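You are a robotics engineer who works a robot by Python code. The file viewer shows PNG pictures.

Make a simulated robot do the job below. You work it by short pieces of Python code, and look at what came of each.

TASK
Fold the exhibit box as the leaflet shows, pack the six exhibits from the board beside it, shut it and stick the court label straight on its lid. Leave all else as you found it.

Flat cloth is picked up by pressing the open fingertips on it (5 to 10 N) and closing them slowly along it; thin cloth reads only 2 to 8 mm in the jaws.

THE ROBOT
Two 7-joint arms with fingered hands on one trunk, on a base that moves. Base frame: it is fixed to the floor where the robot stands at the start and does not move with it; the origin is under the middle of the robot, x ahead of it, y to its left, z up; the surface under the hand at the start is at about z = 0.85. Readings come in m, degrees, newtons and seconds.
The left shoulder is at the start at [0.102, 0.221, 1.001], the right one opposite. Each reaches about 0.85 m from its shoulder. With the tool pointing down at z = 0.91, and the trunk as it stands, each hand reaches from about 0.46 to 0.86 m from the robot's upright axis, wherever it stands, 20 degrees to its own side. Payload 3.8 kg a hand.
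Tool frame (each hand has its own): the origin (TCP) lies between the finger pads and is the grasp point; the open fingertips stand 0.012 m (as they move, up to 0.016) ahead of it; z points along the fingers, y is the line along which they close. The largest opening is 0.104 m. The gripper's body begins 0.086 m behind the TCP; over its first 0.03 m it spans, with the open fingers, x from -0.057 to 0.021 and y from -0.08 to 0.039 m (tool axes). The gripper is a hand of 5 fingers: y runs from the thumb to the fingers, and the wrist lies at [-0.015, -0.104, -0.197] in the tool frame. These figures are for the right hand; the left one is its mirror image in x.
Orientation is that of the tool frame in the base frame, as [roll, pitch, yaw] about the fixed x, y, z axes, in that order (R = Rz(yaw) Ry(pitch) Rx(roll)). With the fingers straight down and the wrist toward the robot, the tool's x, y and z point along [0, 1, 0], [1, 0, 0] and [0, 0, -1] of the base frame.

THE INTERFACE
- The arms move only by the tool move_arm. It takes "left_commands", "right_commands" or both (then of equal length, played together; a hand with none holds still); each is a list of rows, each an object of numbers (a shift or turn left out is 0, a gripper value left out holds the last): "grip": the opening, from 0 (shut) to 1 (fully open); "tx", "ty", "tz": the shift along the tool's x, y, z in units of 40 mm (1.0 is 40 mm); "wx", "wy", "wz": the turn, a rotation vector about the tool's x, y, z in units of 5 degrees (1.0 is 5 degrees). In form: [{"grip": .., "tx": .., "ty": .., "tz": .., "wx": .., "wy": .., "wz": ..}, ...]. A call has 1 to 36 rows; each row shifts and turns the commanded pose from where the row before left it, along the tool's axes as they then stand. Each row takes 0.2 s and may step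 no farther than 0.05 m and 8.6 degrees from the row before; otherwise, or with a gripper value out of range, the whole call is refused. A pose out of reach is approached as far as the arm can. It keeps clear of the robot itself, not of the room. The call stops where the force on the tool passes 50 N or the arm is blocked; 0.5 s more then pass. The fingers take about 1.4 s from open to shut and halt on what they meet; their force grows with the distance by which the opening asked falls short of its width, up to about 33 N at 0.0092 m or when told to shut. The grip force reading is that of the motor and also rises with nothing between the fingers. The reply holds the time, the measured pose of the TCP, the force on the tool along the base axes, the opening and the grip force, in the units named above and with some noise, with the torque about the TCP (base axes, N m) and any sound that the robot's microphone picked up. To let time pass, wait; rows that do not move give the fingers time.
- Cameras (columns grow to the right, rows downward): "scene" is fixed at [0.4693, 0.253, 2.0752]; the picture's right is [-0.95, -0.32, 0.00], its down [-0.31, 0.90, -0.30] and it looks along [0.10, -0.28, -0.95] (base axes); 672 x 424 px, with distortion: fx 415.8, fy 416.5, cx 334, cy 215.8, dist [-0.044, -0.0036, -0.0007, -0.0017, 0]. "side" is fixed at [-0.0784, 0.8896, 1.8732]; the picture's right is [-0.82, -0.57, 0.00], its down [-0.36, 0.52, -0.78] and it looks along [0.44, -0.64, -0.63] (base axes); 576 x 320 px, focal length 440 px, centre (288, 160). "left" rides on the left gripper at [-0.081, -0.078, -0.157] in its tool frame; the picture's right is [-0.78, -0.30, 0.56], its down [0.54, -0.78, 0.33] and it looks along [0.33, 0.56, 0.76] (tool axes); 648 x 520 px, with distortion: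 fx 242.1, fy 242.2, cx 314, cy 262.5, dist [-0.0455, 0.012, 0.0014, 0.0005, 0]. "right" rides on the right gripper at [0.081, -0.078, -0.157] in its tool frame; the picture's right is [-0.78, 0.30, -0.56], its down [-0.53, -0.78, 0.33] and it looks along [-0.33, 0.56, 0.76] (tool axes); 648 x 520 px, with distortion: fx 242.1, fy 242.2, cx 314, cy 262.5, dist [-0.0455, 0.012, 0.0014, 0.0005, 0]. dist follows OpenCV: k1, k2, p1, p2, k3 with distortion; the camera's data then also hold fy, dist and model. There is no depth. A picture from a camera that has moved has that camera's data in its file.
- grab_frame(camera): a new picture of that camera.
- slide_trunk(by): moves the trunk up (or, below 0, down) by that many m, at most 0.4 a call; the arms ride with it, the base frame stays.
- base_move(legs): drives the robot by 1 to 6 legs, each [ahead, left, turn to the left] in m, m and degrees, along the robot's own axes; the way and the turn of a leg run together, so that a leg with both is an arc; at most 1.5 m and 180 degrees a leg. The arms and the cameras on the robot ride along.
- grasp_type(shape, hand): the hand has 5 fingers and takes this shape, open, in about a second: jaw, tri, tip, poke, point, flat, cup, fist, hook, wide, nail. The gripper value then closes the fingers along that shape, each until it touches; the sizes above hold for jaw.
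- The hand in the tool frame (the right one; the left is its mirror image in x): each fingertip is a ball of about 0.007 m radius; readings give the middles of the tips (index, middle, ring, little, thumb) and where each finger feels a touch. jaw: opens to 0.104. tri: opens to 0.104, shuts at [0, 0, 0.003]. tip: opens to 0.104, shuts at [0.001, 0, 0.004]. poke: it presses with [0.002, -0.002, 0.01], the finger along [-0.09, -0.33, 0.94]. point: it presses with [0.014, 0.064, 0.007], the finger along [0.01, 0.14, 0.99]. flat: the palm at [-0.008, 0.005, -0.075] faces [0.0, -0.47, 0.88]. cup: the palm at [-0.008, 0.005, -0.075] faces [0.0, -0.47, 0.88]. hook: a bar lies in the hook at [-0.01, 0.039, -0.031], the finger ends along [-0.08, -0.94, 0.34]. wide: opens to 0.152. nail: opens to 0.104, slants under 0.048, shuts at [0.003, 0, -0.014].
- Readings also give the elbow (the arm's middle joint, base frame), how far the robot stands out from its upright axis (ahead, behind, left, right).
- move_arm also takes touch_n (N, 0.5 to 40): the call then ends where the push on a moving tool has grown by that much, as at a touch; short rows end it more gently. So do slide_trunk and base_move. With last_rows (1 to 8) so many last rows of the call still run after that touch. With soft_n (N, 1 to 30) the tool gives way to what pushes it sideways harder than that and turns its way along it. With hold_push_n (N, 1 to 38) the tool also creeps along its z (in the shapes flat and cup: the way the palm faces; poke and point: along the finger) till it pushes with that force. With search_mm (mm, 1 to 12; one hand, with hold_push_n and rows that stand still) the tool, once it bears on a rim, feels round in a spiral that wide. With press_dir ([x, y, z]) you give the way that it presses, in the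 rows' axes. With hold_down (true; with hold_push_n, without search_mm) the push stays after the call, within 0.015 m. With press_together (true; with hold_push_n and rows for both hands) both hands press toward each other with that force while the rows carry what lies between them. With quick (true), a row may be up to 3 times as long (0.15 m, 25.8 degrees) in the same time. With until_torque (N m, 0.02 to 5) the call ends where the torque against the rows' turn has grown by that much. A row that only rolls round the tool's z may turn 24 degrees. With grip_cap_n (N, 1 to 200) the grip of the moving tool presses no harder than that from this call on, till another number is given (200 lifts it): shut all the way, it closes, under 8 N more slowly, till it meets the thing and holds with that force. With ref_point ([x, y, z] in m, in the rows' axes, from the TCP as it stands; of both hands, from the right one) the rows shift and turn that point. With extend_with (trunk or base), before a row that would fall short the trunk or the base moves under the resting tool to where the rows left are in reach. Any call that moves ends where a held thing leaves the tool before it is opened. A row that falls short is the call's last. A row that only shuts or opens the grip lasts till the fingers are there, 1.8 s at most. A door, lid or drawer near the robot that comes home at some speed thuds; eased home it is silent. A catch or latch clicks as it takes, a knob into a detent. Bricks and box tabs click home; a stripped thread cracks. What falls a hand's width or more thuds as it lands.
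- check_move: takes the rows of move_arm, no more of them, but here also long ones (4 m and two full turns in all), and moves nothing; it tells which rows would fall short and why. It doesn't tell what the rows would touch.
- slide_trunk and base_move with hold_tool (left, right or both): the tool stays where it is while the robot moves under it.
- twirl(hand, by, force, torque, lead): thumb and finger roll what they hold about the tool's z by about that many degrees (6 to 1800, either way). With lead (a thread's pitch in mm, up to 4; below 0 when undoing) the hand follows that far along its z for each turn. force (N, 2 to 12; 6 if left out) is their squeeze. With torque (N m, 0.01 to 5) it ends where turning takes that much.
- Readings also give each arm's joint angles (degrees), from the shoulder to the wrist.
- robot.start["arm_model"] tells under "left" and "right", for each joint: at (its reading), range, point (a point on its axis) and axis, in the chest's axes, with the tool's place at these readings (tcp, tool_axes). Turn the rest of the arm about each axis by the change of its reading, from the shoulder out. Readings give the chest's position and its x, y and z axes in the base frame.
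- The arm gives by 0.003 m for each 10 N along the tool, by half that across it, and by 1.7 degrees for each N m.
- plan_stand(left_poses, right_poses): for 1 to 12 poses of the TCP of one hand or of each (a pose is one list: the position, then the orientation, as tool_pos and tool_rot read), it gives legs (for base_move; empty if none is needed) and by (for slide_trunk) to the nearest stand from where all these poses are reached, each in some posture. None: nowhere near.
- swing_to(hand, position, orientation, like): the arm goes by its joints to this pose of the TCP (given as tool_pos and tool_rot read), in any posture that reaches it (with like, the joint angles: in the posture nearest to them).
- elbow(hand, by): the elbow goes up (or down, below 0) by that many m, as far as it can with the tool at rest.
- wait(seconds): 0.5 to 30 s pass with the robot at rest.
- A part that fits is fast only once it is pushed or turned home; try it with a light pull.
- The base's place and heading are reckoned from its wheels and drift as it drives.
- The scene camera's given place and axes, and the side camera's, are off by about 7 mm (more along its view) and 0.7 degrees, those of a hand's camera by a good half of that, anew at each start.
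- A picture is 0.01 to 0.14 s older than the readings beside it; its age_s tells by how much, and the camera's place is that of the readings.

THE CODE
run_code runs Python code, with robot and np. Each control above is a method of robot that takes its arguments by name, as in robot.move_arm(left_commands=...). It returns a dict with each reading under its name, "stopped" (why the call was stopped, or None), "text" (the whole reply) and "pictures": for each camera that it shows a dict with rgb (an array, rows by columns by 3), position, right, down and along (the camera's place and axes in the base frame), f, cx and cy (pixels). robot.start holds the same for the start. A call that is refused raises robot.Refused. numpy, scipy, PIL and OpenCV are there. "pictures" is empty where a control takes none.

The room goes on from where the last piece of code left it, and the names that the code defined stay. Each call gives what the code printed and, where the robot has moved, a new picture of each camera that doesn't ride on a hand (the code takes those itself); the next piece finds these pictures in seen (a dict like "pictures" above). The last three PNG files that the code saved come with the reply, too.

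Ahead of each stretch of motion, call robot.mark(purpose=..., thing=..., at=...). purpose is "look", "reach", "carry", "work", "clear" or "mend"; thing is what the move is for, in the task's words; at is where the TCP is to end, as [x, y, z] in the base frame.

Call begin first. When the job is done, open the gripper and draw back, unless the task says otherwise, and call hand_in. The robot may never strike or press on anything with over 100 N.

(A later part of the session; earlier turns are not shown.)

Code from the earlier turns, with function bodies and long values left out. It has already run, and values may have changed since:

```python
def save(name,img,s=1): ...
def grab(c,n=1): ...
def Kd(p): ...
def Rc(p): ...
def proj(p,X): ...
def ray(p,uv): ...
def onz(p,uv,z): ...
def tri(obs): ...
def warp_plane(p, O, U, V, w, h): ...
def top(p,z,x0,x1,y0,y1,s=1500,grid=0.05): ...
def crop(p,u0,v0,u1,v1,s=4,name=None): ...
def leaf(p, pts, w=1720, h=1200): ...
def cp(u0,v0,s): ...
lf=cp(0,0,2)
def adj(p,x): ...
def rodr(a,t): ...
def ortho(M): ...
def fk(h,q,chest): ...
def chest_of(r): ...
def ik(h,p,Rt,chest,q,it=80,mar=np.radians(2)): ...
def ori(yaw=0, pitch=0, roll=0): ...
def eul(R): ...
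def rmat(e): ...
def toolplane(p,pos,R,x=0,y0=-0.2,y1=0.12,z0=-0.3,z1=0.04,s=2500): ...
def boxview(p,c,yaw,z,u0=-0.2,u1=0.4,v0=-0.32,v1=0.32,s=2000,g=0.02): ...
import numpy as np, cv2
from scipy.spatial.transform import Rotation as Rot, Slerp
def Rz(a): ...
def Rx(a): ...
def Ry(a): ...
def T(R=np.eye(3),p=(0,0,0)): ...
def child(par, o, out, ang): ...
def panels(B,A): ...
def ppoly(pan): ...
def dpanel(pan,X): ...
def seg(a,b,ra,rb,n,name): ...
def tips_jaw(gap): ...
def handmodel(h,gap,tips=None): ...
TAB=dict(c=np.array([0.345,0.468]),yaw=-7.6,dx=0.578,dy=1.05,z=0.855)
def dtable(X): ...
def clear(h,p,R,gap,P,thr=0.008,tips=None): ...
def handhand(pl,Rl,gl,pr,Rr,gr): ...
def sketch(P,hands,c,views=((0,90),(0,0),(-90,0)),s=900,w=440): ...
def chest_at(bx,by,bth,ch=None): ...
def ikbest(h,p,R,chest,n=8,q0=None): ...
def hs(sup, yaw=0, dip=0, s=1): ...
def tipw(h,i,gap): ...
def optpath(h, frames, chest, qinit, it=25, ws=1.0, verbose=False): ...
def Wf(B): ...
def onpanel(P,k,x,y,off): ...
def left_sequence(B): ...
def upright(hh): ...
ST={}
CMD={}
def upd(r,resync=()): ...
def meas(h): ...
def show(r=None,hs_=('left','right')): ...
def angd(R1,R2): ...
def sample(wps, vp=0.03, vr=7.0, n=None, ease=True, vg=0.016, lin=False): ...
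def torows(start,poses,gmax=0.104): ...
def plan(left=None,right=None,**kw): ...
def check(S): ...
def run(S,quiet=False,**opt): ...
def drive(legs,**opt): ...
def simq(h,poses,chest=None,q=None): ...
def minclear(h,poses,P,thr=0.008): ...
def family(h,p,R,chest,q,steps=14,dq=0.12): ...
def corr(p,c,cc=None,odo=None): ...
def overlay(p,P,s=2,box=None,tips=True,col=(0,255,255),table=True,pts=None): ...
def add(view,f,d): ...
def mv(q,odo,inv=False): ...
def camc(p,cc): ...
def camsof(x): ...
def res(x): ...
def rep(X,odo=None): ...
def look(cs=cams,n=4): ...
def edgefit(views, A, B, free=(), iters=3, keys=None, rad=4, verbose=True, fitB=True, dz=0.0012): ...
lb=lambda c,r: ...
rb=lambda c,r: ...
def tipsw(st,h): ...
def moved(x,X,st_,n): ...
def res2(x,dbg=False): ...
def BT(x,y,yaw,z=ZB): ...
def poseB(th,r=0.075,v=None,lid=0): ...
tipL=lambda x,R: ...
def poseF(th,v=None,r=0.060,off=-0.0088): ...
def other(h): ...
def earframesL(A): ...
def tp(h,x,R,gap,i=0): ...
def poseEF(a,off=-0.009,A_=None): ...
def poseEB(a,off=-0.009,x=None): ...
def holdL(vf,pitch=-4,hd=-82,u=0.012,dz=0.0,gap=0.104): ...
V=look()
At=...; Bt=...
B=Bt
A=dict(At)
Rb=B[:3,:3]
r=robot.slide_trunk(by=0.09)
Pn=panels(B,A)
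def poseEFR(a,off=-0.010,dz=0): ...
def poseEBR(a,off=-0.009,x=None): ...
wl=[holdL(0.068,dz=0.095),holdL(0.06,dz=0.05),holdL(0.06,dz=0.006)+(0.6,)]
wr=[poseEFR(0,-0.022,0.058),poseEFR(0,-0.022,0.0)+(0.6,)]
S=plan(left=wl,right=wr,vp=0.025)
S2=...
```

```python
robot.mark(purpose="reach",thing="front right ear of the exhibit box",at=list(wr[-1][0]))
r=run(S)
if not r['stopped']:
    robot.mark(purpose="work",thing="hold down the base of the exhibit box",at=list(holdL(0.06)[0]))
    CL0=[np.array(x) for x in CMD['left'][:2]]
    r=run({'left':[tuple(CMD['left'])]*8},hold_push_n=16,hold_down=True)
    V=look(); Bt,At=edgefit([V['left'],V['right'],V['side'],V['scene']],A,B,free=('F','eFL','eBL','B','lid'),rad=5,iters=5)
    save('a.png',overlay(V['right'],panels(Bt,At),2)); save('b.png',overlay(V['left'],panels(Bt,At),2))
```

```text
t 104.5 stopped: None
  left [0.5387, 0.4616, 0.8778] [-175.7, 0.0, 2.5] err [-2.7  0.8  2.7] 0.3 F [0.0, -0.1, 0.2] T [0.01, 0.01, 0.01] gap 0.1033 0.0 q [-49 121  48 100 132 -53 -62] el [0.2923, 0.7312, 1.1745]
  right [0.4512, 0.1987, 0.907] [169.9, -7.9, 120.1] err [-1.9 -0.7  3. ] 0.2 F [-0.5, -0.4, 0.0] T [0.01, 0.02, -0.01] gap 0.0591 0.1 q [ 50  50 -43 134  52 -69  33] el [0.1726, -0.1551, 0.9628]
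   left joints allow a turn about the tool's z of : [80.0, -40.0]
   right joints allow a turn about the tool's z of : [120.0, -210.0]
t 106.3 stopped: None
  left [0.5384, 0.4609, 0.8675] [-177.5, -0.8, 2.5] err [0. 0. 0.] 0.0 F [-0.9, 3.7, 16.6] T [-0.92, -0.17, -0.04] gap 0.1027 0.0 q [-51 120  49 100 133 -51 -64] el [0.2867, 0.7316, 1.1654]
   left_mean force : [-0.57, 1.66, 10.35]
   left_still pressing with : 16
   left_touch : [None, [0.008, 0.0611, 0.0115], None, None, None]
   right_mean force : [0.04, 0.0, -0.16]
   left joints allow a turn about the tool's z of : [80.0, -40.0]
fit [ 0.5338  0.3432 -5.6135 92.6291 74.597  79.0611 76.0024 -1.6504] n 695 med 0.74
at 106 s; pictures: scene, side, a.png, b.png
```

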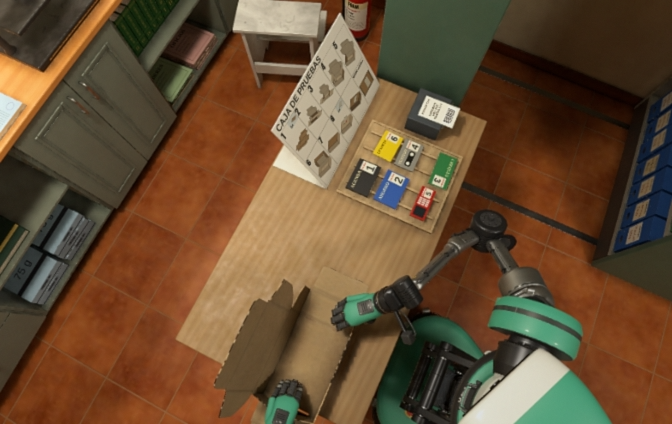

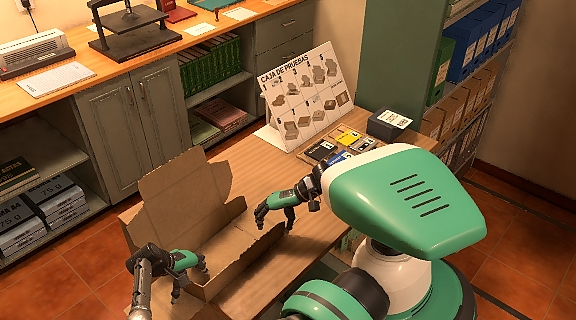

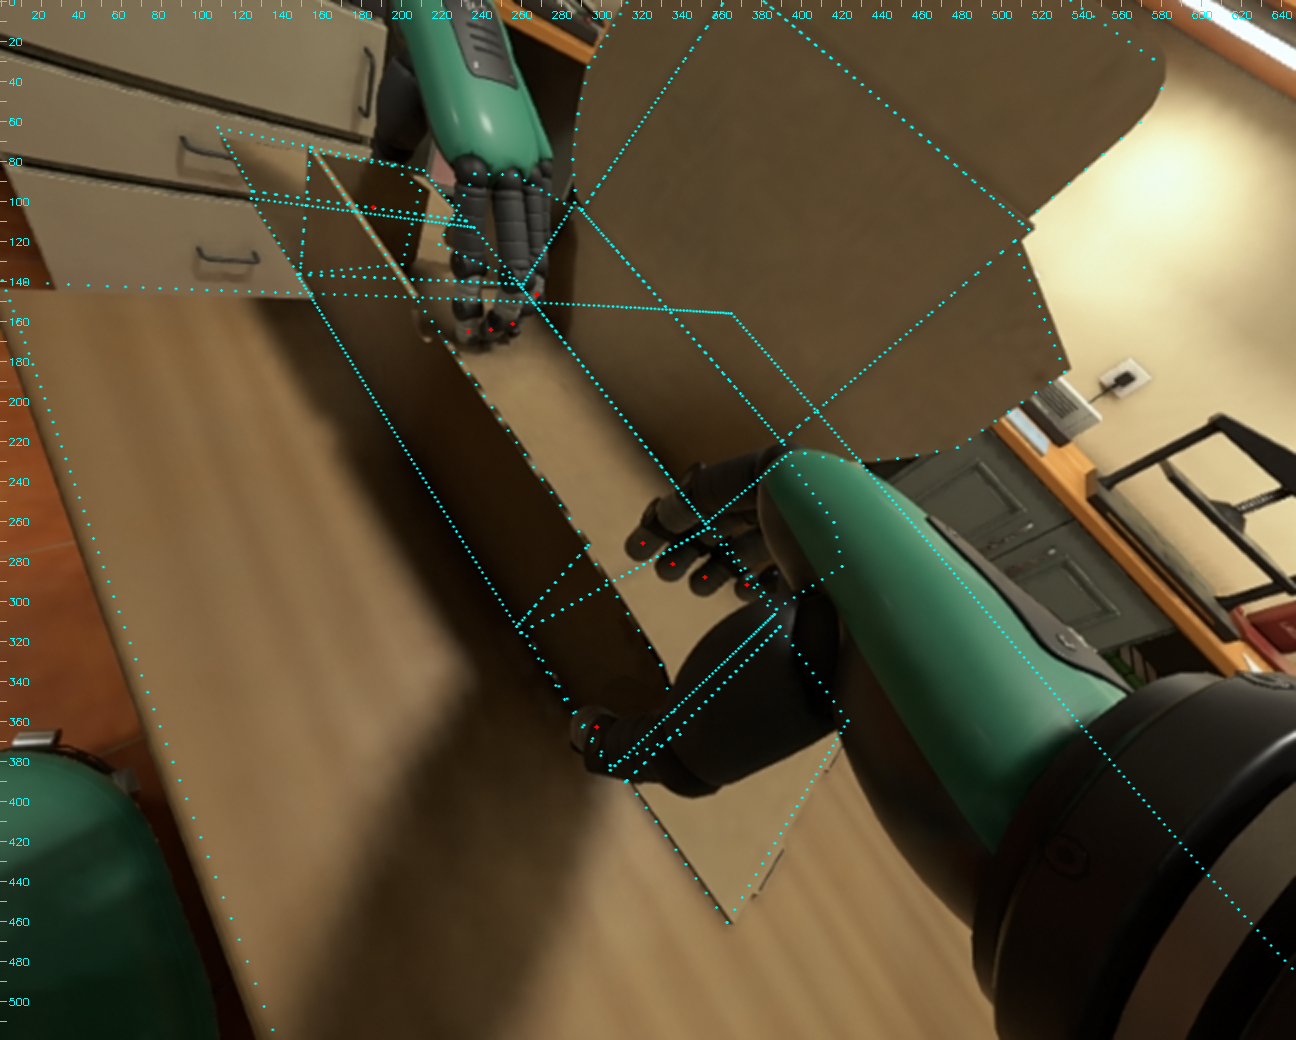

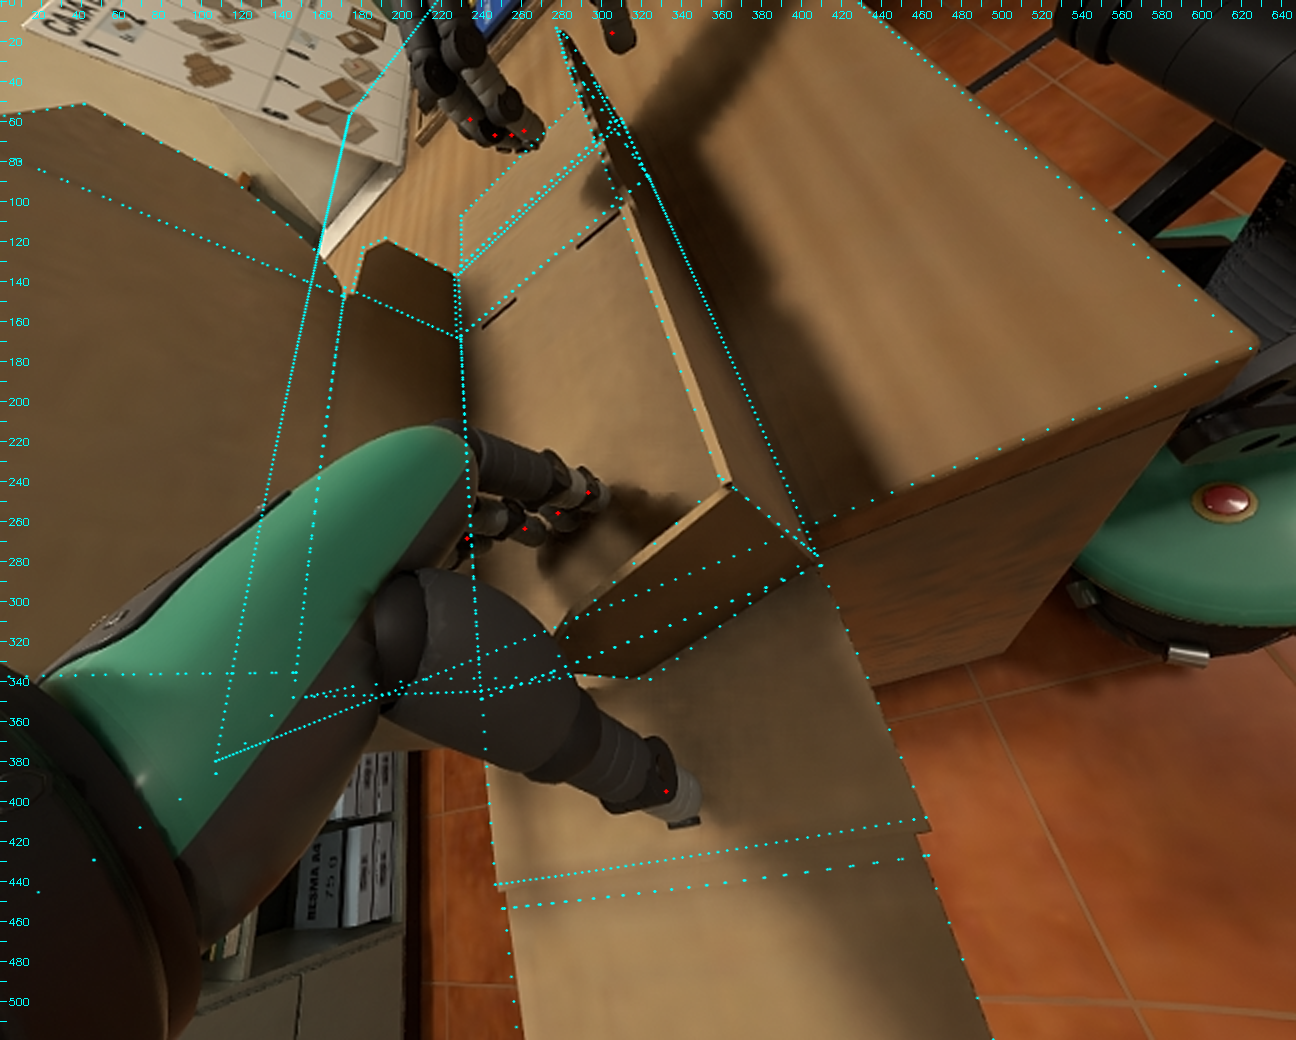

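```python
B=BT(0.5345,0.3434,-5.58); A=dict(At,F=92,B=77,lid=-2.5); W=Wf(B); Rb=B[:3,:3]
S=plan(right=[poseEFR(a) for a in (0,15,30,45,60,75,90,105,118,129)],vp=0.011,vr=5); r2_=check(S)
if 'short' not in r2_['text']:
    robot.mark(purpose="work",thing="front right ear of the exhibit box",at=list(poseEFR(129)[0]))
    r=run(S)
    V=look(['left','right','scene']); Bt,At=edgefit(list(V.values()),dict(A,eFR=129),B,free=('F','eFR','B'),rad=6,iters=5)
    save('a.png',overlay(V['left'],panels(Bt,At),3,(100,0,420,260)))
R0=poseEBR(0)[1]
wp=[poseEFR(112,-0.013),poseEFR(88,-0.02),poseEFR(85,-0.035,0.045),tp('right',W(0.06,-0.215,0.085),Slerp([0,1],Rot.from_matrix([poseEFR(85)[1],R0]))(0.7).as_matrix(),0.06),poseEBR(0,-0.016,0.10),poseEBR(0,-0.024,0.08),poseEBR(0,-0.018)]
S=plan(right=wp,vp=0.02); r2_=check(S); print(minclear('right',S['right'][3:],panels(B,dict(A,eFR=84)),0.008))
```

```text
check 14 rows: every row is in reach
right fingertips at the last pose, as now bent (base frame): [[0.507, 0.324, 0.907], [0.523, 0.319, 0.907], [0.54, 0.315, 0.911], [0.553, 0.31, 0.923], [0.493, 0.251, 0.895]]
t 110.3 stopped: None
  right [0.5025, 0.2867, 0.9046] [169.9, -0.1, 164.9] err [-1.  -0.4  2.7] 0.2 F [-0.3, -0.7, 1.0] T [-0.07, 0.01, 0.03] gap 0.0591 0.0 q [ 65  28 -51 102  80 -70 -24] el [0.2656, -0.0712, 0.9632]
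   left_still pressing with : 16
   left_touch : [None, [0.0076, 0.062, 0.0107], None, None, None]
   right_touch : [None, None, None, None, [0.0045, -0.0325, 0.0031]]
   right joints allow a turn about the tool's z of : [180.0, -150.0]
fit [  0.5354   0.3436  -5.454   90.8363 127.6181  77.0537] n 445 med 0.57
check 20 rows: every row is in reach
right fingertips at the last pose, as now bent (base frame): [[0.623, 0.153, 0.894], [0.62, 0.141, 0.882], [0.618, 0.127, 0.873], [0.619, 0.108, 0.871], [0.55, 0.148, 0.911]]
[]
at 110 s; pictures: scene, side, a.png
```

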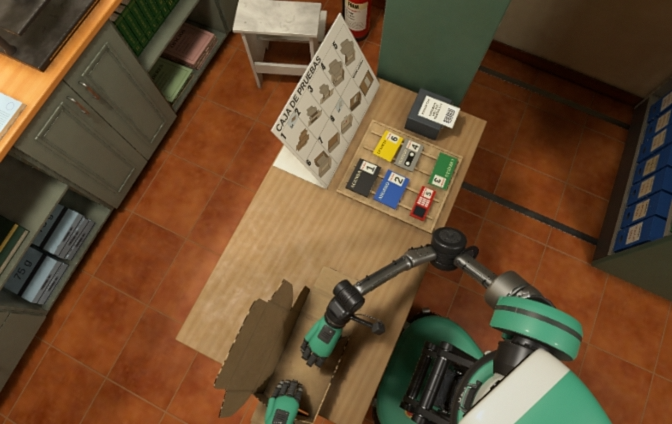

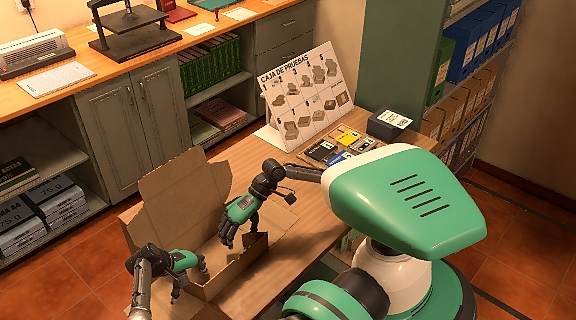

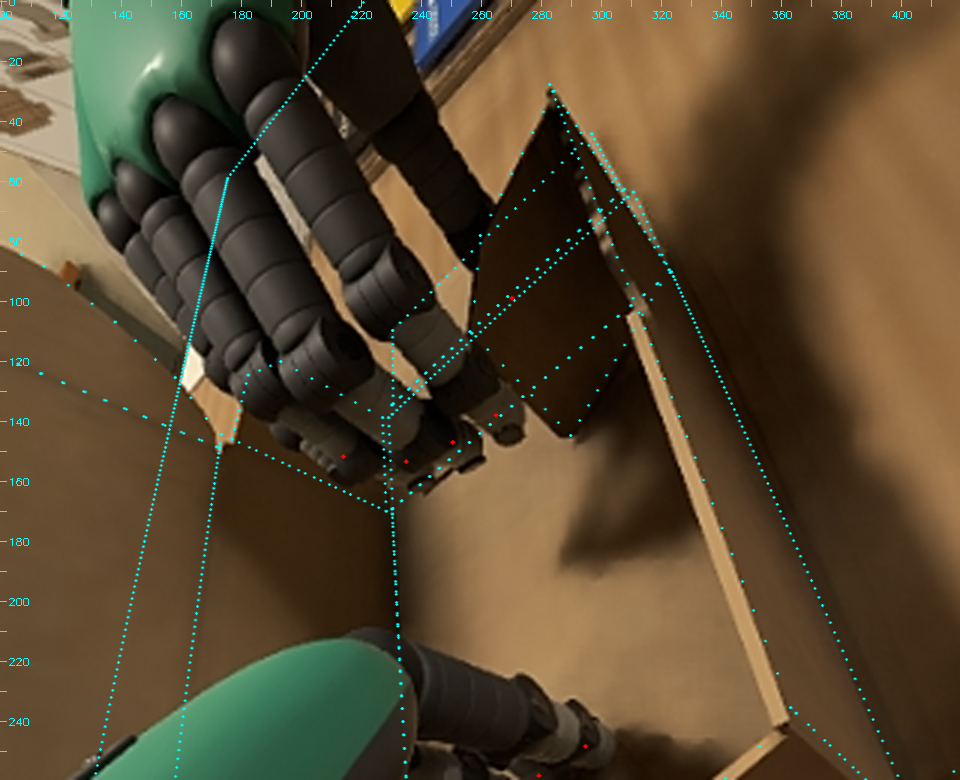

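```python
robot.mark(purpose="reach",thing="back right ear of the exhibit box",at=list(wp[-1][0]))
r=run(S); upd(r,('right',))
V=look(['left','right','scene']); Bt,At=edgefit(list(V.values()),dict(A,eFR=84),B,free=('F','eFR','B','eBR'),rad=6,iters=5)
S=plan(right=[poseEBR(a) for a in (0,15,30,45,60,75,90,105,118,128)],vp=0.011,vr=5); r2_=check(S)
for a in (0,30,90,128): print(a,clear('right',*poseEBR(a),panels(B,dict(At,eBR=a)),0.008))
if 'short' not in r2_['text'] and not r['stopped']:
    robot.mark(purpose="work",thing="back right ear of the exhibit box",at=list(poseEBR(128)[0]))
    r=run(S)
    V=look(['left','right','scene']); Bt,At=edgefit(list(V.values()),dict(At,eBR=128),B,free=('F','eFR','B','eBR','lid'),rad=6,iters=5)
    save('a.png',overlay(V['left'],panels(Bt,At),3,(100,0,420,260))); save('b.png',overlay(V['right'],panels(Bt,At),2))
```

```text
t 114.8 stopped: None
  right [0.5868, 0.1485, 0.9033] [-158.3, -43.3, 74.9] err [-1.1  1.5  3.6] 0.2 F [0.8, 0.1, 0.3] T [-0.02, -0.01, 0.01] gap 0.0595 0.2 q [ 60  40 -41  91  79 -67  46] el [0.2265, -0.1239, 0.9667]
   left_still pressing with : 16
   left_touch : [None, [0.0081, 0.0619, 0.0108], None, None, None]
   right joints allow a turn about the tool's z of : [110.0, -100.0]
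fit [ 0.537   0.3428 -5.729  89.4288 92.2    77.1152 -0.1158] n 435 med 0.75
check 13 rows: every row is in reach
right fingertips at the last pose, as now bent (base frame): [[0.569, 0.242, 0.905], [0.571, 0.23, 0.893], [0.577, 0.216, 0.884], [0.586, 0.2, 0.882], [0.506, 0.203, 0.922]]
0 [(0.8, 'eBR', 'index_tip'), (1.4, 'eBR', 'middle_tip'), (1.7, 'eBR', 'index'), (3.1, 'eBR', 'middle')]
30 [(0.9, 'eBR', 'index_tip'), (4.4, 'eBR', 'index')]
90 [(1.1, 'eBR', 'index_tip'), (4.6, 'eBR', 'index')]
128 [(1.2, 'eBR', 'index_tip'), (1.4, 'eBR', 'index'), (3.9, 'flR', 'palm'), (4.5, 'eBR', 'middle'), (5.2, 'flR', 'middle'), (6.4, 'eBR', 'middle_tip')]
t 117.9 stopped: None
  right [0.5408, 0.2176, 0.9141] [-158.4, -42.9, 102.9] err [ 0.5 -3.7 -0.5] 0.4 F [-1.9, -2.4, 0.1] T [0.01, -0.01, -0.23] gap 0.061 0.1 q [ 66  29 -44  84  89 -80  26] el [0.2649, -0.078, 0.9701]
   left_still pressing with : 16
   left_touch : [None, [0.0077, 0.062, 0.0103], None, None, None]
   right_touch : [None, [-0.0074, 0.064, -0.033], None, None, None]
   right joints allow a turn about the tool's z of : [110.0, -80.0]
fit [  0.5348   0.3421  -5.3711  91.1972  91.0706  72.1746 125.731   -1.7223] n 463 med 0.73
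at 118 s; pictures: scene, side, a.png, b.png
```

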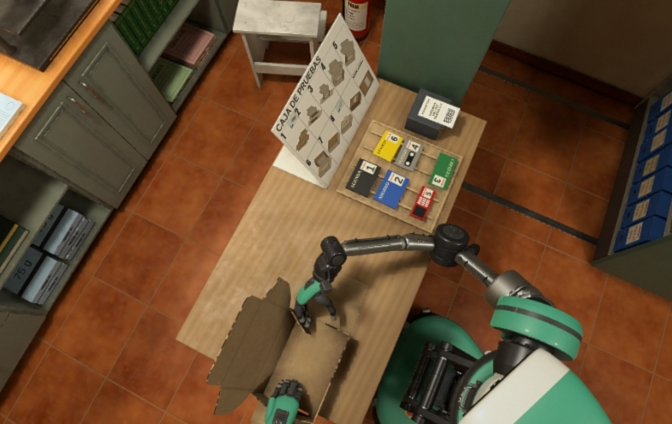

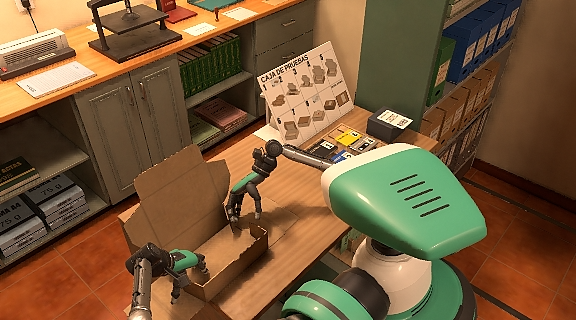

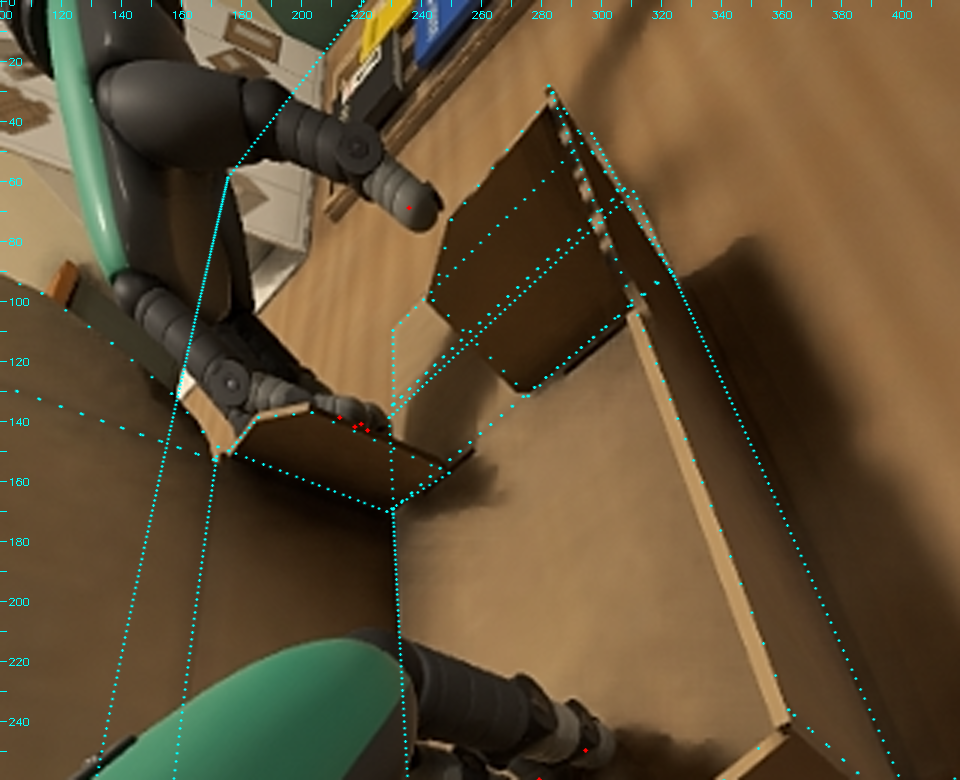

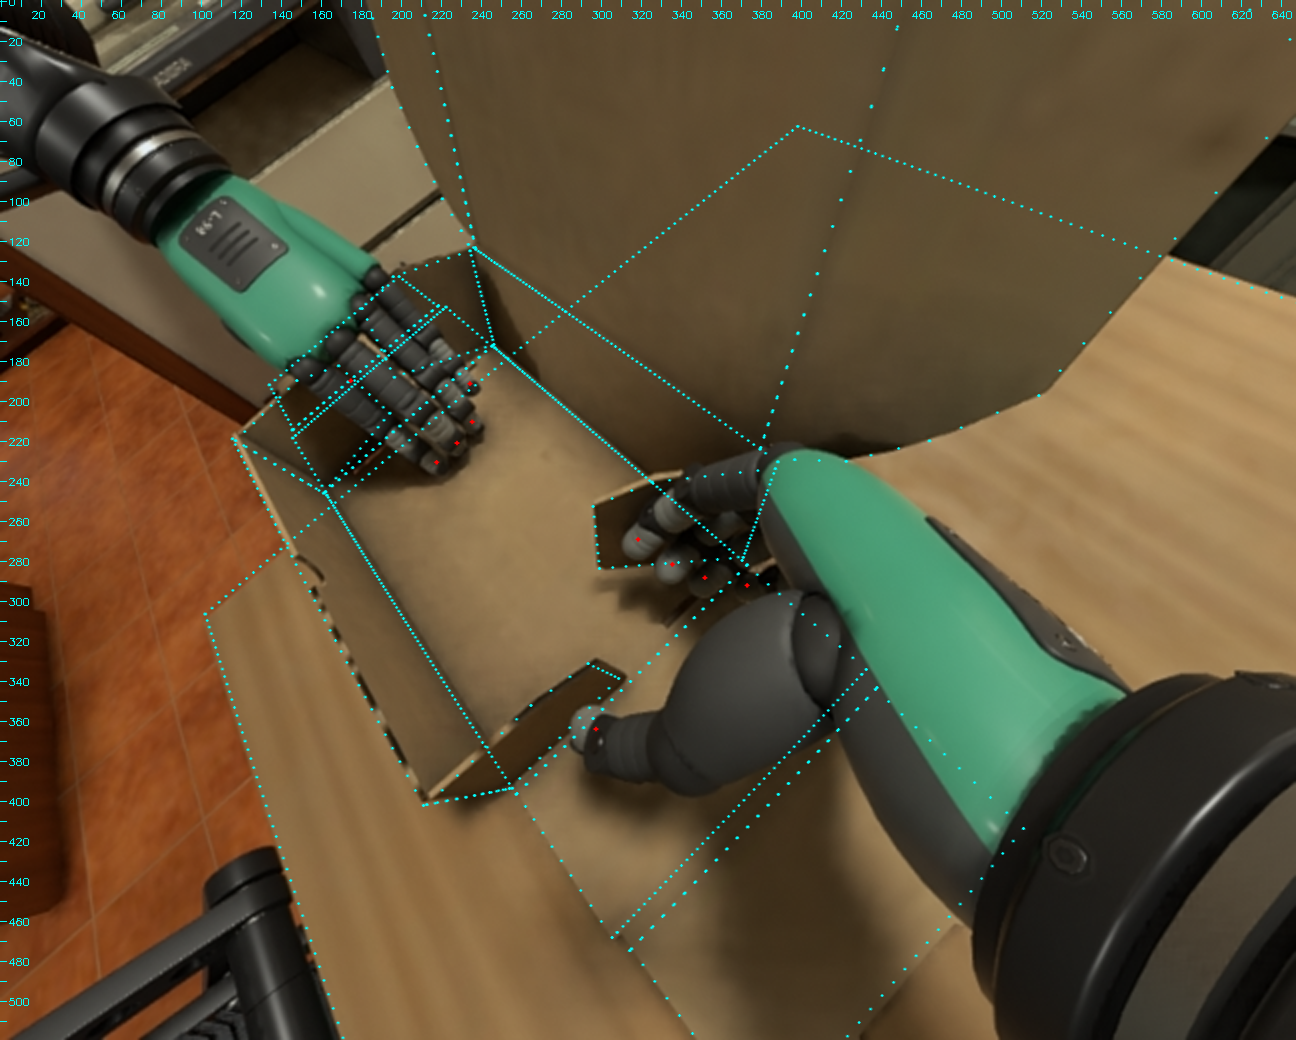

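```python
B=BT(0.5352,0.3427,-5.5); A=dict(F=91,B=75.5,lid=-2.3,eFL=77,eBL=80,eFR=90,eBR=88); W=Wf(B); Rb=B[:3,:3]
def tilted(tau):
    ax=Rz(TAB['yaw'])@[1,0,0]; c=np.r_[TAB['c'],TAB['z']]; R=Rot.from_rotvec(-np.radians(tau)*ax).as_matrix()
    return T(R,c-R@c)@B
Bt=tilted(12); Pt=panels(Bt,dict(A,sL=-12,sR=-2,iR=-2))
print('tip',(onpanel(Pt,'iR',0.069,0,0)-B[:3,3])@Rb,'L',(onpanel(Pt,'sL',0.066,0.01,0.0105)-B[:3,3])@Rb)
xT=onpanel(Pt,'sL',0.066,0.012,0.0105)
for pt_ in (22,30):
    o=tp('left',xT,Rb@ori(-82,pt_),0.104,4); print(pt_,clear('left',*o,Pt,0.012)); print(simq('left',[o]))
def sidepose(s,be,ga=0,off=-0.0085,r=0.044,A_=None):
    h='left' if s>0 else 'right'; n='L' if s>0 else 'R'
    P=panels(B,{'s'+n:be,'i'+n:ga})
    if ga<=0:
        keys=[hs(0,0,30,s),ori(-s*25,12,-s*50),ori(-s*55,22,-s*22),ori(-s*72,24,-s*8)]
        R=Rb@Slerp([25,50,72,90],Rot.from_matrix(keys))(np.clip(be,25,90)).as_matrix()
        u=np.interp(be,[25,90],[0.03,-0.01])
        return tp(h,onpanel(P,'i'+n,r,-s*u,off),R,0.104,0)
    F=(onpanel(P,'i'+n,r,0,off)-B[:3,3])@Rb; wF=s*F[1]
    wT=np.interp(ga,[70,90,110,135,160],[0.17,0.150,0.138,0.136,0.1345]); pitch=np.interp(ga,[0,60,90,110,135,160,180],[24,20,18,16,10,3,0])
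    gap=min(0.104,(wT-wF)/np.cos(np.radians(pitch))-0.015) if ga>70 else np.interp(ga,[40,70],[0.104,0.086])
    R=Rb@ori(-s*np.interp(ga,[0,50,90],[72,85,90]),pitch,-s*np.interp(ga,[0,50],[8,0]))
    return tp(h,W(np.interp(ga,[0,60],[-0.01,-0.014]),F[1],F[2]),R,gap,0)
STEPS=[(25,0),(38,0),(50,0),(62,0),(76,0),(90,0),(90,15),(90,30),(90,45),(90,60),(90,75),(90,90),(90,110),(90,135),(90,160),(90,178)]
oH=holdL(0.055)
for be,ga in STEPS:
    o=sidepose(-1,be,ga); print(be,ga,round(o[2],3),clear('right',*o,panels(B,dict(A,sR=be,iR=ga)),0.005),handhand(*oH,*o)[0])
S2={'right':sample([tuple(CMD['right'])]+[sidepose(-1,*x) for x in STEPS],vp=0.03)}; check(S2)
for o in simq('right',S2['right'])[::4]: print(o)
```

```text
tip [ 2.43368781e-04 -2.64833040e-01  7.10389293e-02] L [-0.01007862  0.1879974  -0.02070616]
22 [(2.0, 'sL', 'thumb_tip'), (3.4, 'pL', 'thumb_tip'), (4.5, 'eBL', 'little'), (8.0, 'base', 'middle_tip'), (8.4, 'base', 'index_tip'), (8.6, 'iL', 'thumb_tip'), (8.8, 'eBL', 'ring'), (9.1, 'sL', 'thumb'), (10.0, 'pL', 'thumb')]
[(array([-64, 112,  53,  91, 162, -54, -96]), np.float64(1.4), np.float64(0.5), array([0.26, 0.76, 1.12]))]
30 [(2.0, 'sL', 'thumb_tip'), (3.4, 'pL', 'thumb_tip'), (7.7, 'eBL', 'little'), (8.6, 'iL', 'thumb_tip'), (9.1, 'sL', 'thumb'), (9.7, 'pL', 'thumb'), (10.2, 'eBL', 'ring')]
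[(array([-64, 107,  56,  95, 162, -54, -97]), np.float64(14.1), np.float64(5.5), array([0.24, 0.77, 1.12]))]
25 0 0.104 [(-3.4, 'iR', 'index'), (0.5, 'iR', 'index_tip')] 281.6
38 0 0.104 [(0.5, 'iR', 'index_tip'), (0.8, 'iR', 'index')] 269.9
50 0 0.104 [(0.5, 'iR', 'index_tip'), (2.2, 'iR', 'index')] 254.7
62 0 0.104 [(0.5, 'iR', 'index_tip'), (2.9, 'iR', 'index')] 237.1
76 0 0.104 [(0.5, 'iR', 'index_tip'), (3.9, 'iR', 'index')] 213.7
90 0 0.104 [(0.5, 'iR', 'index_tip'), (4.4, 'iR', 'middle_tip')] 187.9
90 15 0.104 [(0.5, 'iR', 'index_tip'), (2.9, 'iR', 'middle_tip')] 176.3
90 30 0.104 [(0.5, 'iR', 'index_tip'), (1.6, 'iR', 'middle_tip')] 164.0
90 45 0.101 [(0.5, 'iR', 'index_tip'), (0.7, 'iR', 'middle_tip')] 150.9
90 60 0.092 [(0.2, 'iR', 'middle_tip'), (0.5, 'iR', 'index_tip'), (4.5, 'iR', 'ring_tip')] 138.6
90 75 0.077 [(-0.1, 'iR', 'middle_tip'), (0.5, 'iR', 'index_tip'), (4.1, 'iR', 'ring_tip')] 128.0
90 90 0.065 [(-0.1, 'iR', 'middle_tip'), (0.5, 'iR', 'index_tip'), (4.0, 'iR', 'ring_tip')] 120.3
90 110 0.053 [(0.0, 'iR', 'middle_tip'), (0.4, 'iR', 'index_tip'), (3.8, 'iR', 'ring_tip')] 116.8
90 135 0.043 [(0.1, 'iR', 'middle_tip'), (0.4, 'iR', 'index_tip'), (3.2, 'iR', 'ring_tip'), (4.0, 'sR', 'thumb_tip'), (4.9, 'sR', 'thumb')] 120.8
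90 160 0.027 [(0.4, 'iR', 'middle_tip'), (0.5, 'iR', 'index_tip'), (2.5, 'iR', 'ring_tip'), (2.6, 'sR', 'thumb'), (2.6, 'sR', 'thumb_tip'), (4.3, 'iR', 'index'), (4.7, 'iR', 'middle')] 122.3
90 178 0.014 [(0.5, 'iR', 'index_tip'), (0.5, 'iR', 'middle_tip'), (1.6, 'iR', 'ring_tip'), (1.9, 'sR', 'thumb'), (2.5, 'sR', 'thumb_tip'), (3.0, 'iR', 'index'), (3.3, 'iR', 'little_tip'), (3.6, 'iR', 'middle'), (4.6, 'iR', 'ring')] 128.6
check 27 rows: every row is in reach
right fingertips at the last pose, as now bent (base frame): [[0.512, 0.26, 0.88], [0.53, 0.258, 0.88], [0.547, 0.257, 0.884], [0.561, 0.257, 0.896], [0.512, 0.184, 0.88]]
(array([ 63,  32, -43,  87,  90, -78,  26]), np.float64(0.0), np.float64(0.0), array([ 0.25, -0.09,  0.96]))
(array([ 30,  57, -24, 112,  95, -49,  31]), np.float64(0.0), np.float64(0.0), array([ 0.1 , -0.18,  0.96]))
(array([ 20,  60, -15, 115, 105, -43,  15]), np.float64(0.0), np.float64(0.0), array([ 0.07, -0.18,  0.96]))
(array([ 34,  53, -19, 109, 107, -60,  -7]), np.float64(0.0), np.float64(0.0), array([ 0.12, -0.17,  0.95]))
(array([ 46,  47, -25, 106, 103, -69, -26]), np.float64(0.0), np.float64(0.0), array([ 0.17, -0.15,  0.95]))
(array([ 59,  34, -36,  99,  96, -76, -42]), np.float64(0.0), np.float64(0.0), array([ 0.24, -0.1 ,  0.96]))
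(array([ 65,  28, -47,  93,  87, -81, -41]), np.float64(0.0), np.float64(0.0), array([ 0.27, -0.07,  0.97]))
at 118 s; pictures: scene, side
```

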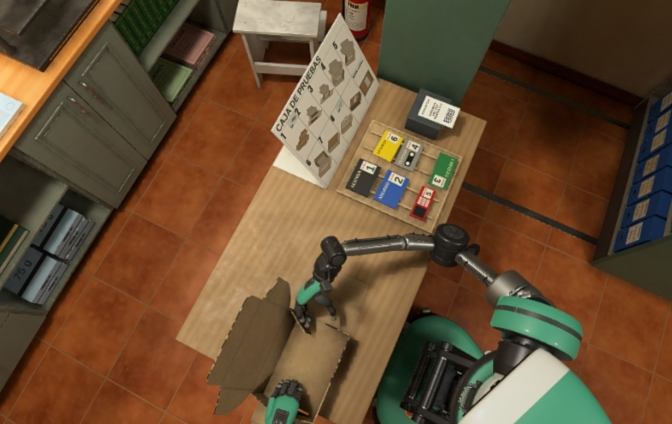

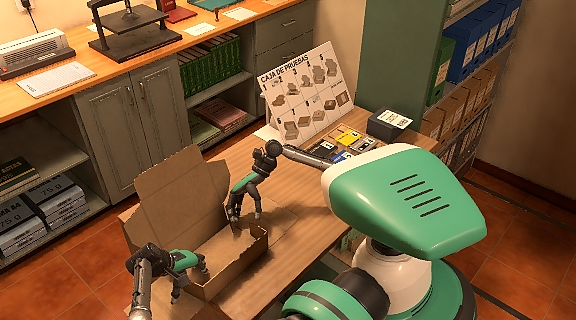

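```python
Rin=Rb@hs(0,0,28,-1)
wp=[poseEBR(110,-0.013),poseEBR(86,-0.028),tp('right',W(0.03,-0.215,0.062),Slerp([0,1],Rot.from_matrix([poseEBR(86)[1],Rin]))(0.5).as_matrix(),0.085),tp('right',W(0.03,-0.298,0.047),Rin,0.104)]
S=plan(right=wp,vp=0.022); r2_=check(S); print(minclear('right',S['right'][3:],panels(B,A),0.012))
if 'short' not in r2_['text']:
    robot.mark(purpose="reach",thing="right side wall of the exhibit box",at=list(wp[-1][0]))
    r=run(S); upd(r,('right',))
    V=look(); Bt_,At=edgefit(list(V.values()),A,B,free=('F','eFR','B','eBR','lid'),rad=6,iters=5)
    save('b.png',overlay(V['right'],panels(Bt_,At),2))
for hd,pt_ in((-82,22),(-72,22),(-66,22)):
    o=tp('left',xT,Rb@ori(hd,pt_),0.104,4); print(hd,clear('left',*o,Pt,0.008)); check(plan(left=[o],vp=0.01))
```

```text
check 11 rows: every row is in reach
right fingertips at the last pose, as now bent (base frame): [[0.516, 0.044, 0.898], [0.514, 0.036, 0.883], [0.514, 0.024, 0.87], [0.513, 0.007, 0.863], [0.44, 0.047, 0.893]]
[(8.5, 7, 'table', 'little_tip'), (11.0, 7, 'table', 'little')]
t 120.6 stopped: None
  right [0.4783, 0.0404, 0.8944] [179.7, -62.0, 85.0] err [ 1.1 -3.  -0.4] 0.3 F [-1.0, 0.3, -0.2] T [0.0, 0.01, 0.0] gap 0.0984 0.1 q [  3  66  -3 114 114 -35  17] el [0.0349, -0.1957, 0.983]
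   left_still pressing with : 16
   left_touch : [None, [0.0077, 0.0623, 0.011], None, None, None]
   right joints allow a turn about the tool's z of : [170.0, -170.0]
fit [ 0.5374  0.3414 -5.4206 89.3501 91.1082 72.7694 81.3791 -1.0856] n 774 med 0.73
-82 [(2.0, 'sL', 'thumb_tip'), (3.4, 'pL', 'thumb_tip'), (4.5, 'eBL', 'little'), (8.0, 'base', 'middle_tip')]
check 6 rows: every row is in reach
left fingertips at the last pose, as now bent (base frame): [[0.54, 0.422, 0.863], [0.557, 0.422, 0.862], [0.574, 0.423, 0.865], [0.589, 0.433, 0.882], [0.541, 0.533, 0.823]]
-72 [(-1.8, 'eBL', 'little'), (2.0, 'sL', 'thumb_tip'), (2.6, 'eBL', 'ring'), (3.4, 'pL', 'thumb_tip')]
check 6 rows: every row is in reach
left fingertips at the last pose, as now bent (base frame): [[0.559, 0.424, 0.862], [0.576, 0.426, 0.862], [0.593, 0.43, 0.865], [0.606, 0.443, 0.882], [0.541, 0.533, 0.823]]
-66 [(-4.1, 'eBL', 'little'), (-1.5, 'eBL', 'ring'), (2.0, 'sL', 'thumb_tip'), (3.4, 'pL', 'thumb_tip')]
check 6 rows: every row is in reach
left fingertips at the last pose, as now bent (base frame): [[0.571, 0.426, 0.862], [0.587, 0.431, 0.862], [0.603, 0.436, 0.865], [0.614, 0.45, 0.883], [0.541, 0.533, 0.823]]
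at 121 s; pictures: scene, side, b.png
```

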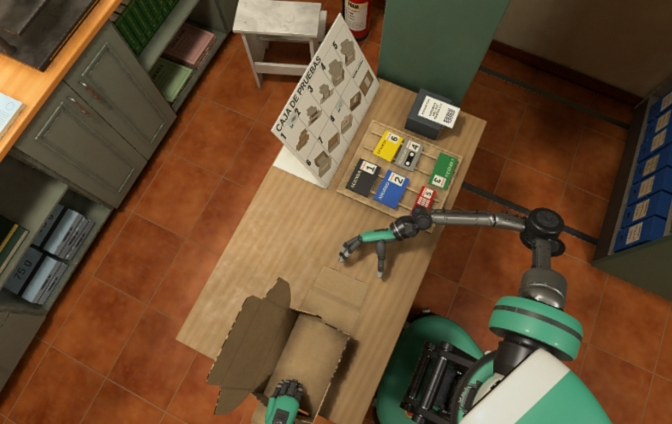

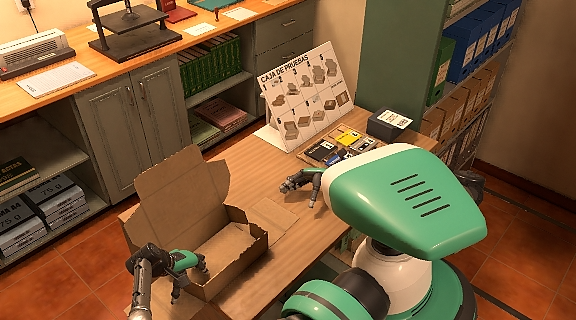

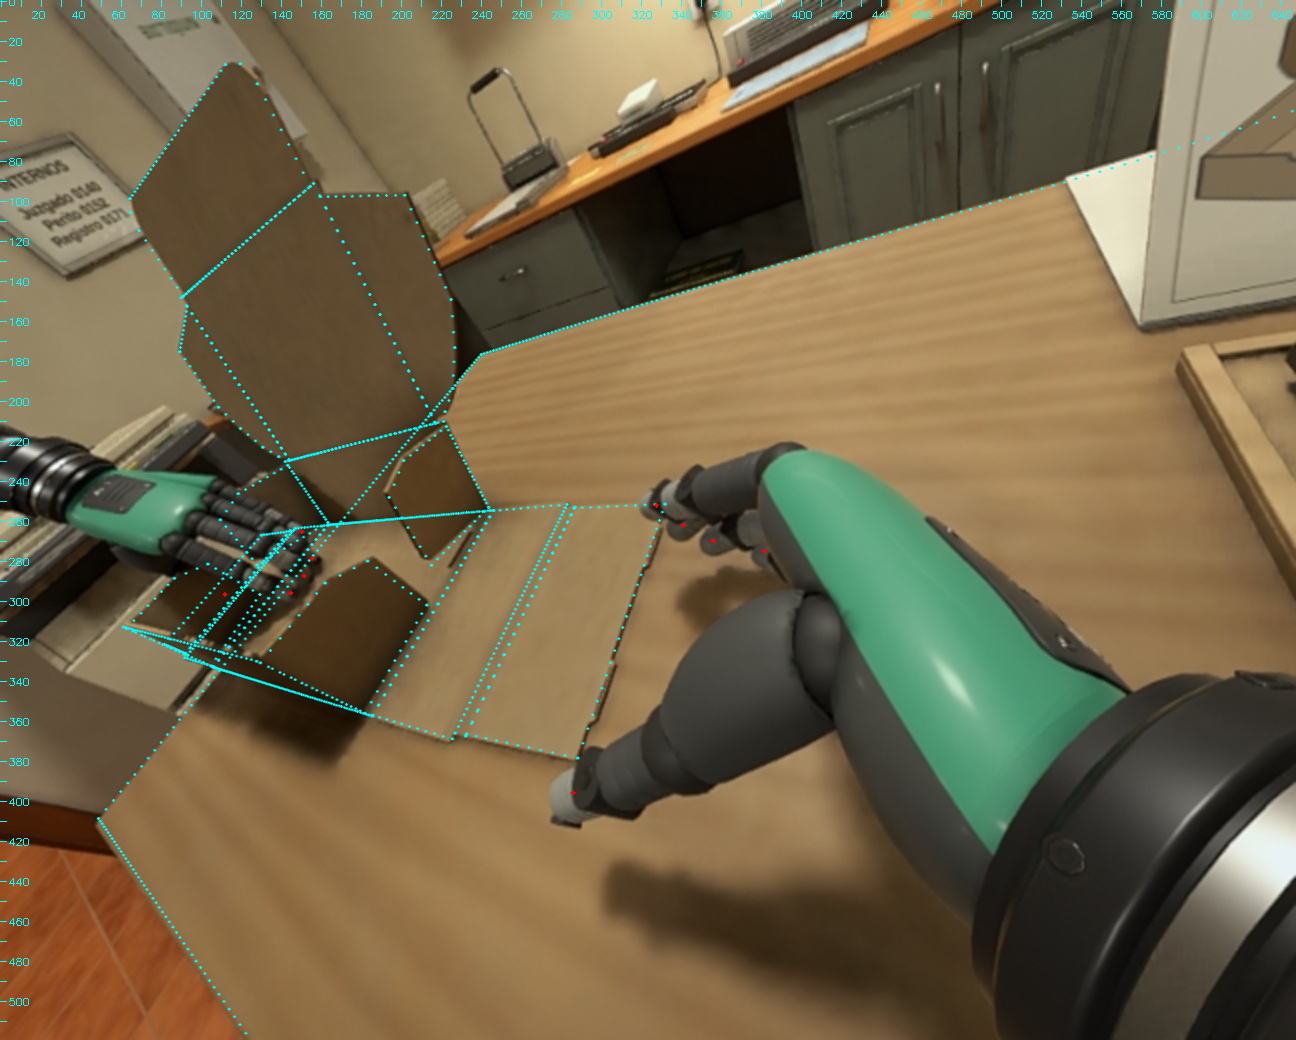

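```python
B=BT(0.5365,0.3418,-5.45); A=dict(A,F=90,B=73,lid=-1.2,eFR=91,eBR=82); W=Wf(B); Rb=B[:3,:3]
def unload(h,Rcmd=None,k=0.0006):
    p,R=meas(h); F=np.array(ST[h+'_force']); CMD[h][0]=p-F*np.array([0.5,0.5,1])*k; CMD[h][1]=Rcmd if Rcmd is not None else R
unload('left',CL0[1])
Pt=panels(tilted(12),dict(A,sL=-12,sR=-2,iR=-2)); xT=onpanel(Pt,'sL',0.064,0.014,0.0105)
x0=W(-0.012,0.183,0.014)
wl=[tp('left',x0,Rb@ori(-83,4),0.104,4),tp('left',(x0+xT)/2,Rb@ori(-84,14),0.104,4),tp('left',xT+[0,0,0.006],Rb@ori(-84,21),0.104,4)]
S=plan(left=wl,vp=0.006,vr=3); r2_=check(S)
if 'short' not in r2_['text']:
    robot.mark(purpose="work",thing="tip the exhibit box to raise its right side wall",at=list(wl[-1][0]))
    r=run(S); V=look()
    print((meas('left')[0]+meas('left')[1]@ST['left_fingertips'][4]-B[:3,3])@Rb)
    save('b.png',overlay(V['right'],panels(tilted(10),dict(A,sL=-12,sR=-2,iR=-2)),2))
```

```text
check 10 rows: every row is in reach
left fingertips at the last pose, as now bent (base frame): [[0.534, 0.419, 0.879], [0.551, 0.418, 0.879], [0.568, 0.418, 0.882], [0.583, 0.428, 0.9], [0.539, 0.529, 0.839]]
t 123.5 stopped: None
  left [0.54, 0.4733, 0.8616] [159.6, -0.1, 0.8] err [-0.7  0.1  0.2] 0.7 F [-0.7, -0.2, 1.2] T [0.07, 0.01, -0.03] gap 0.1033 0.0 q [-64 112  55  92 159 -56 -94] el [0.2658, 0.7549, 1.1252]
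   left_touch : [None, None, None, None, [0.0, -0.0606, 0.0083]]
   left joints allow a turn about the tool's z of : [110.0, -40.0]
[-0.01525007  0.18587343 -0.01321859]
at 123 s; pictures: scene, side, b.png
```

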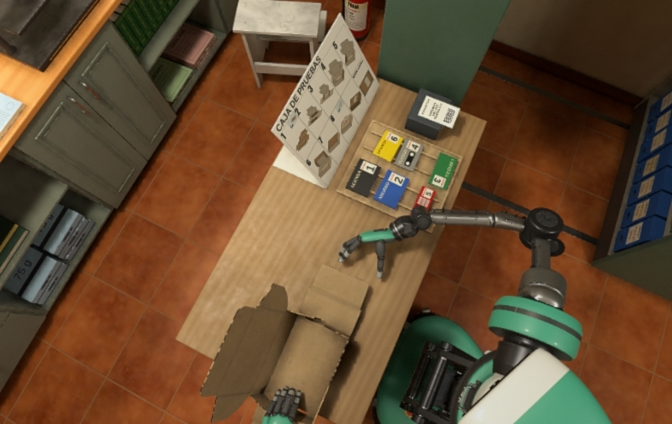

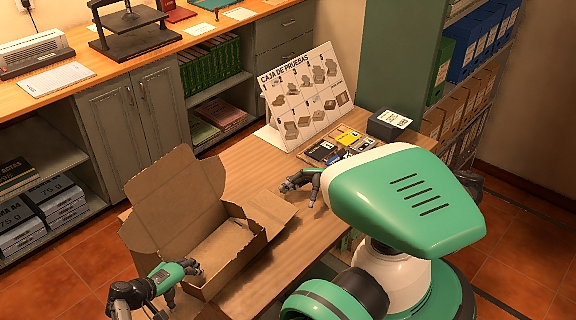

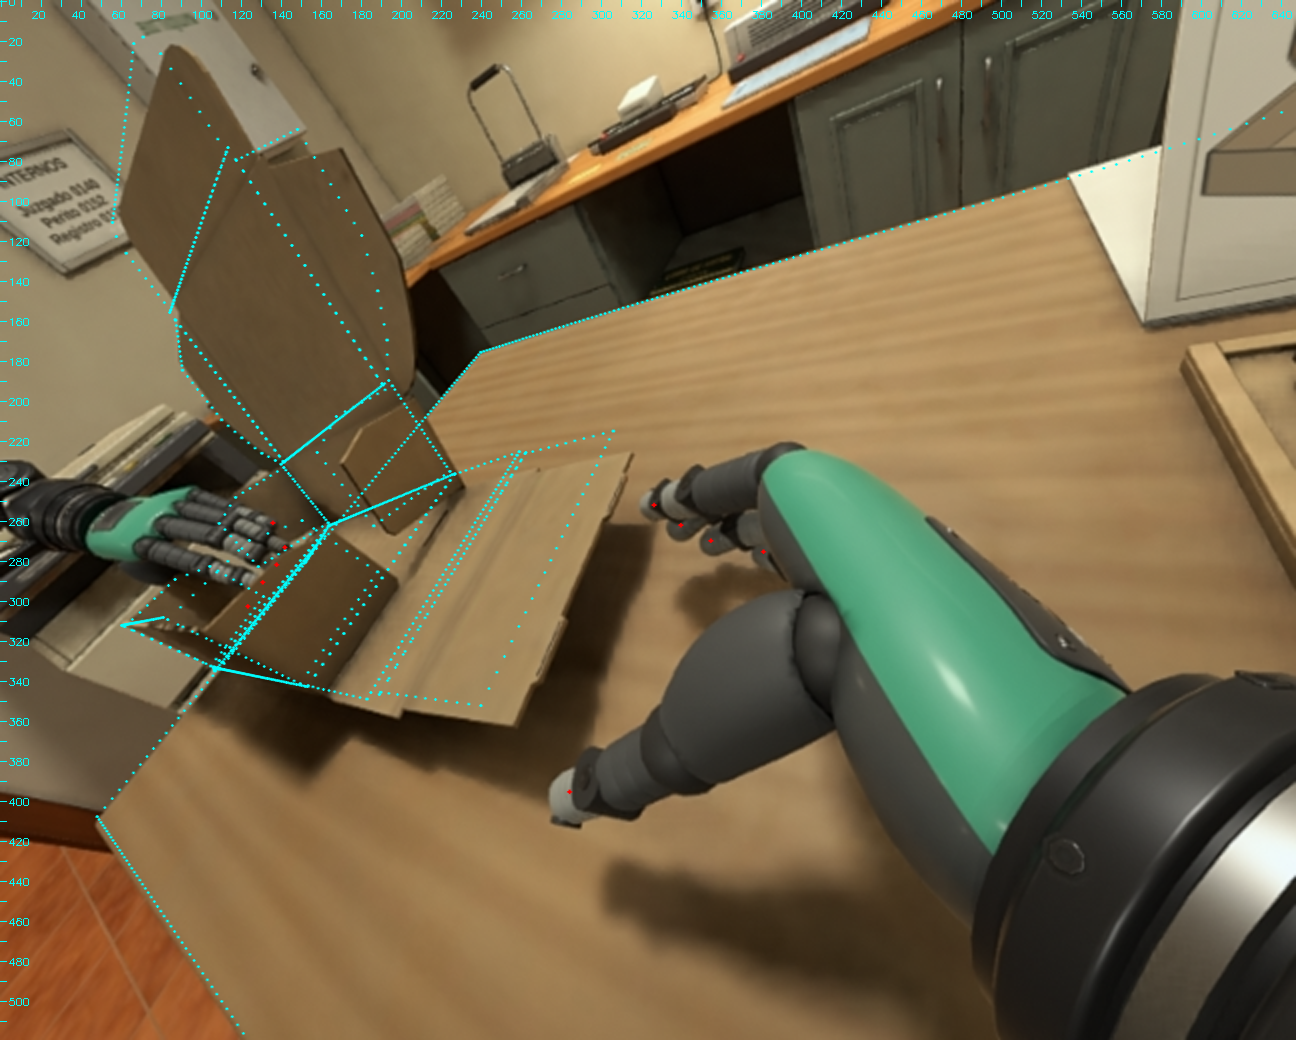

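```python
def onv(p,uv,v):
    d=ray(p,uv)@Rb; o=(p['position']-B[:3,3])@Rb; return o+d*(v-o[1])/d[1]
print(onv(V['right'],lf(516,726),-0.27),onv(V['right'],lf(633,453),-0.27))
p,R,g=CMD['left']; x=p+R@tipw('left',4,0.104)
S=plan(left=[tp('left',x+Rb@[0,0.001,-0.0105],Rb@ori(-84,23),0.104,4)],vp=0.003,vr=3); r2_=check(S)
if 'short' not in r2_['text']:
    r=run(S); V=look()
    save('b.png',overlay(V['right'],panels(tilted(12),dict(A,sL=-12,sR=-2,iR=-2)),2))
```

```text
[-0.07259797 -0.27        0.04075082] [ 0.07392832 -0.27        0.04035704]
check 5 rows: every row is in reach
left fingertips at the last pose, as now bent (base frame): [[0.534, 0.422, 0.873], [0.551, 0.421, 0.872], [0.568, 0.421, 0.875], [0.583, 0.432, 0.893], [0.539, 0.531, 0.828]]
t 124.8 stopped: None
  left [0.5389, 0.4766, 0.8518] [157.5, 0.2, 0.7] err [-1.9  1.6 -1. ] 0.6 F [-0.1, -0.3, 1.0] T [0.05, -0.02, -0.04] gap 0.1033 0.1 q [-67 111  56  90 162 -56 -98] el [0.2646, 0.7576, 1.1195]
   left_touch : [None, None, None, None, [-0.0005, -0.0601, 0.0081]]
   left joints allow a turn about the tool's z of : [100.0, -50.0]
at 125 s; pictures: scene, side, b.png
```

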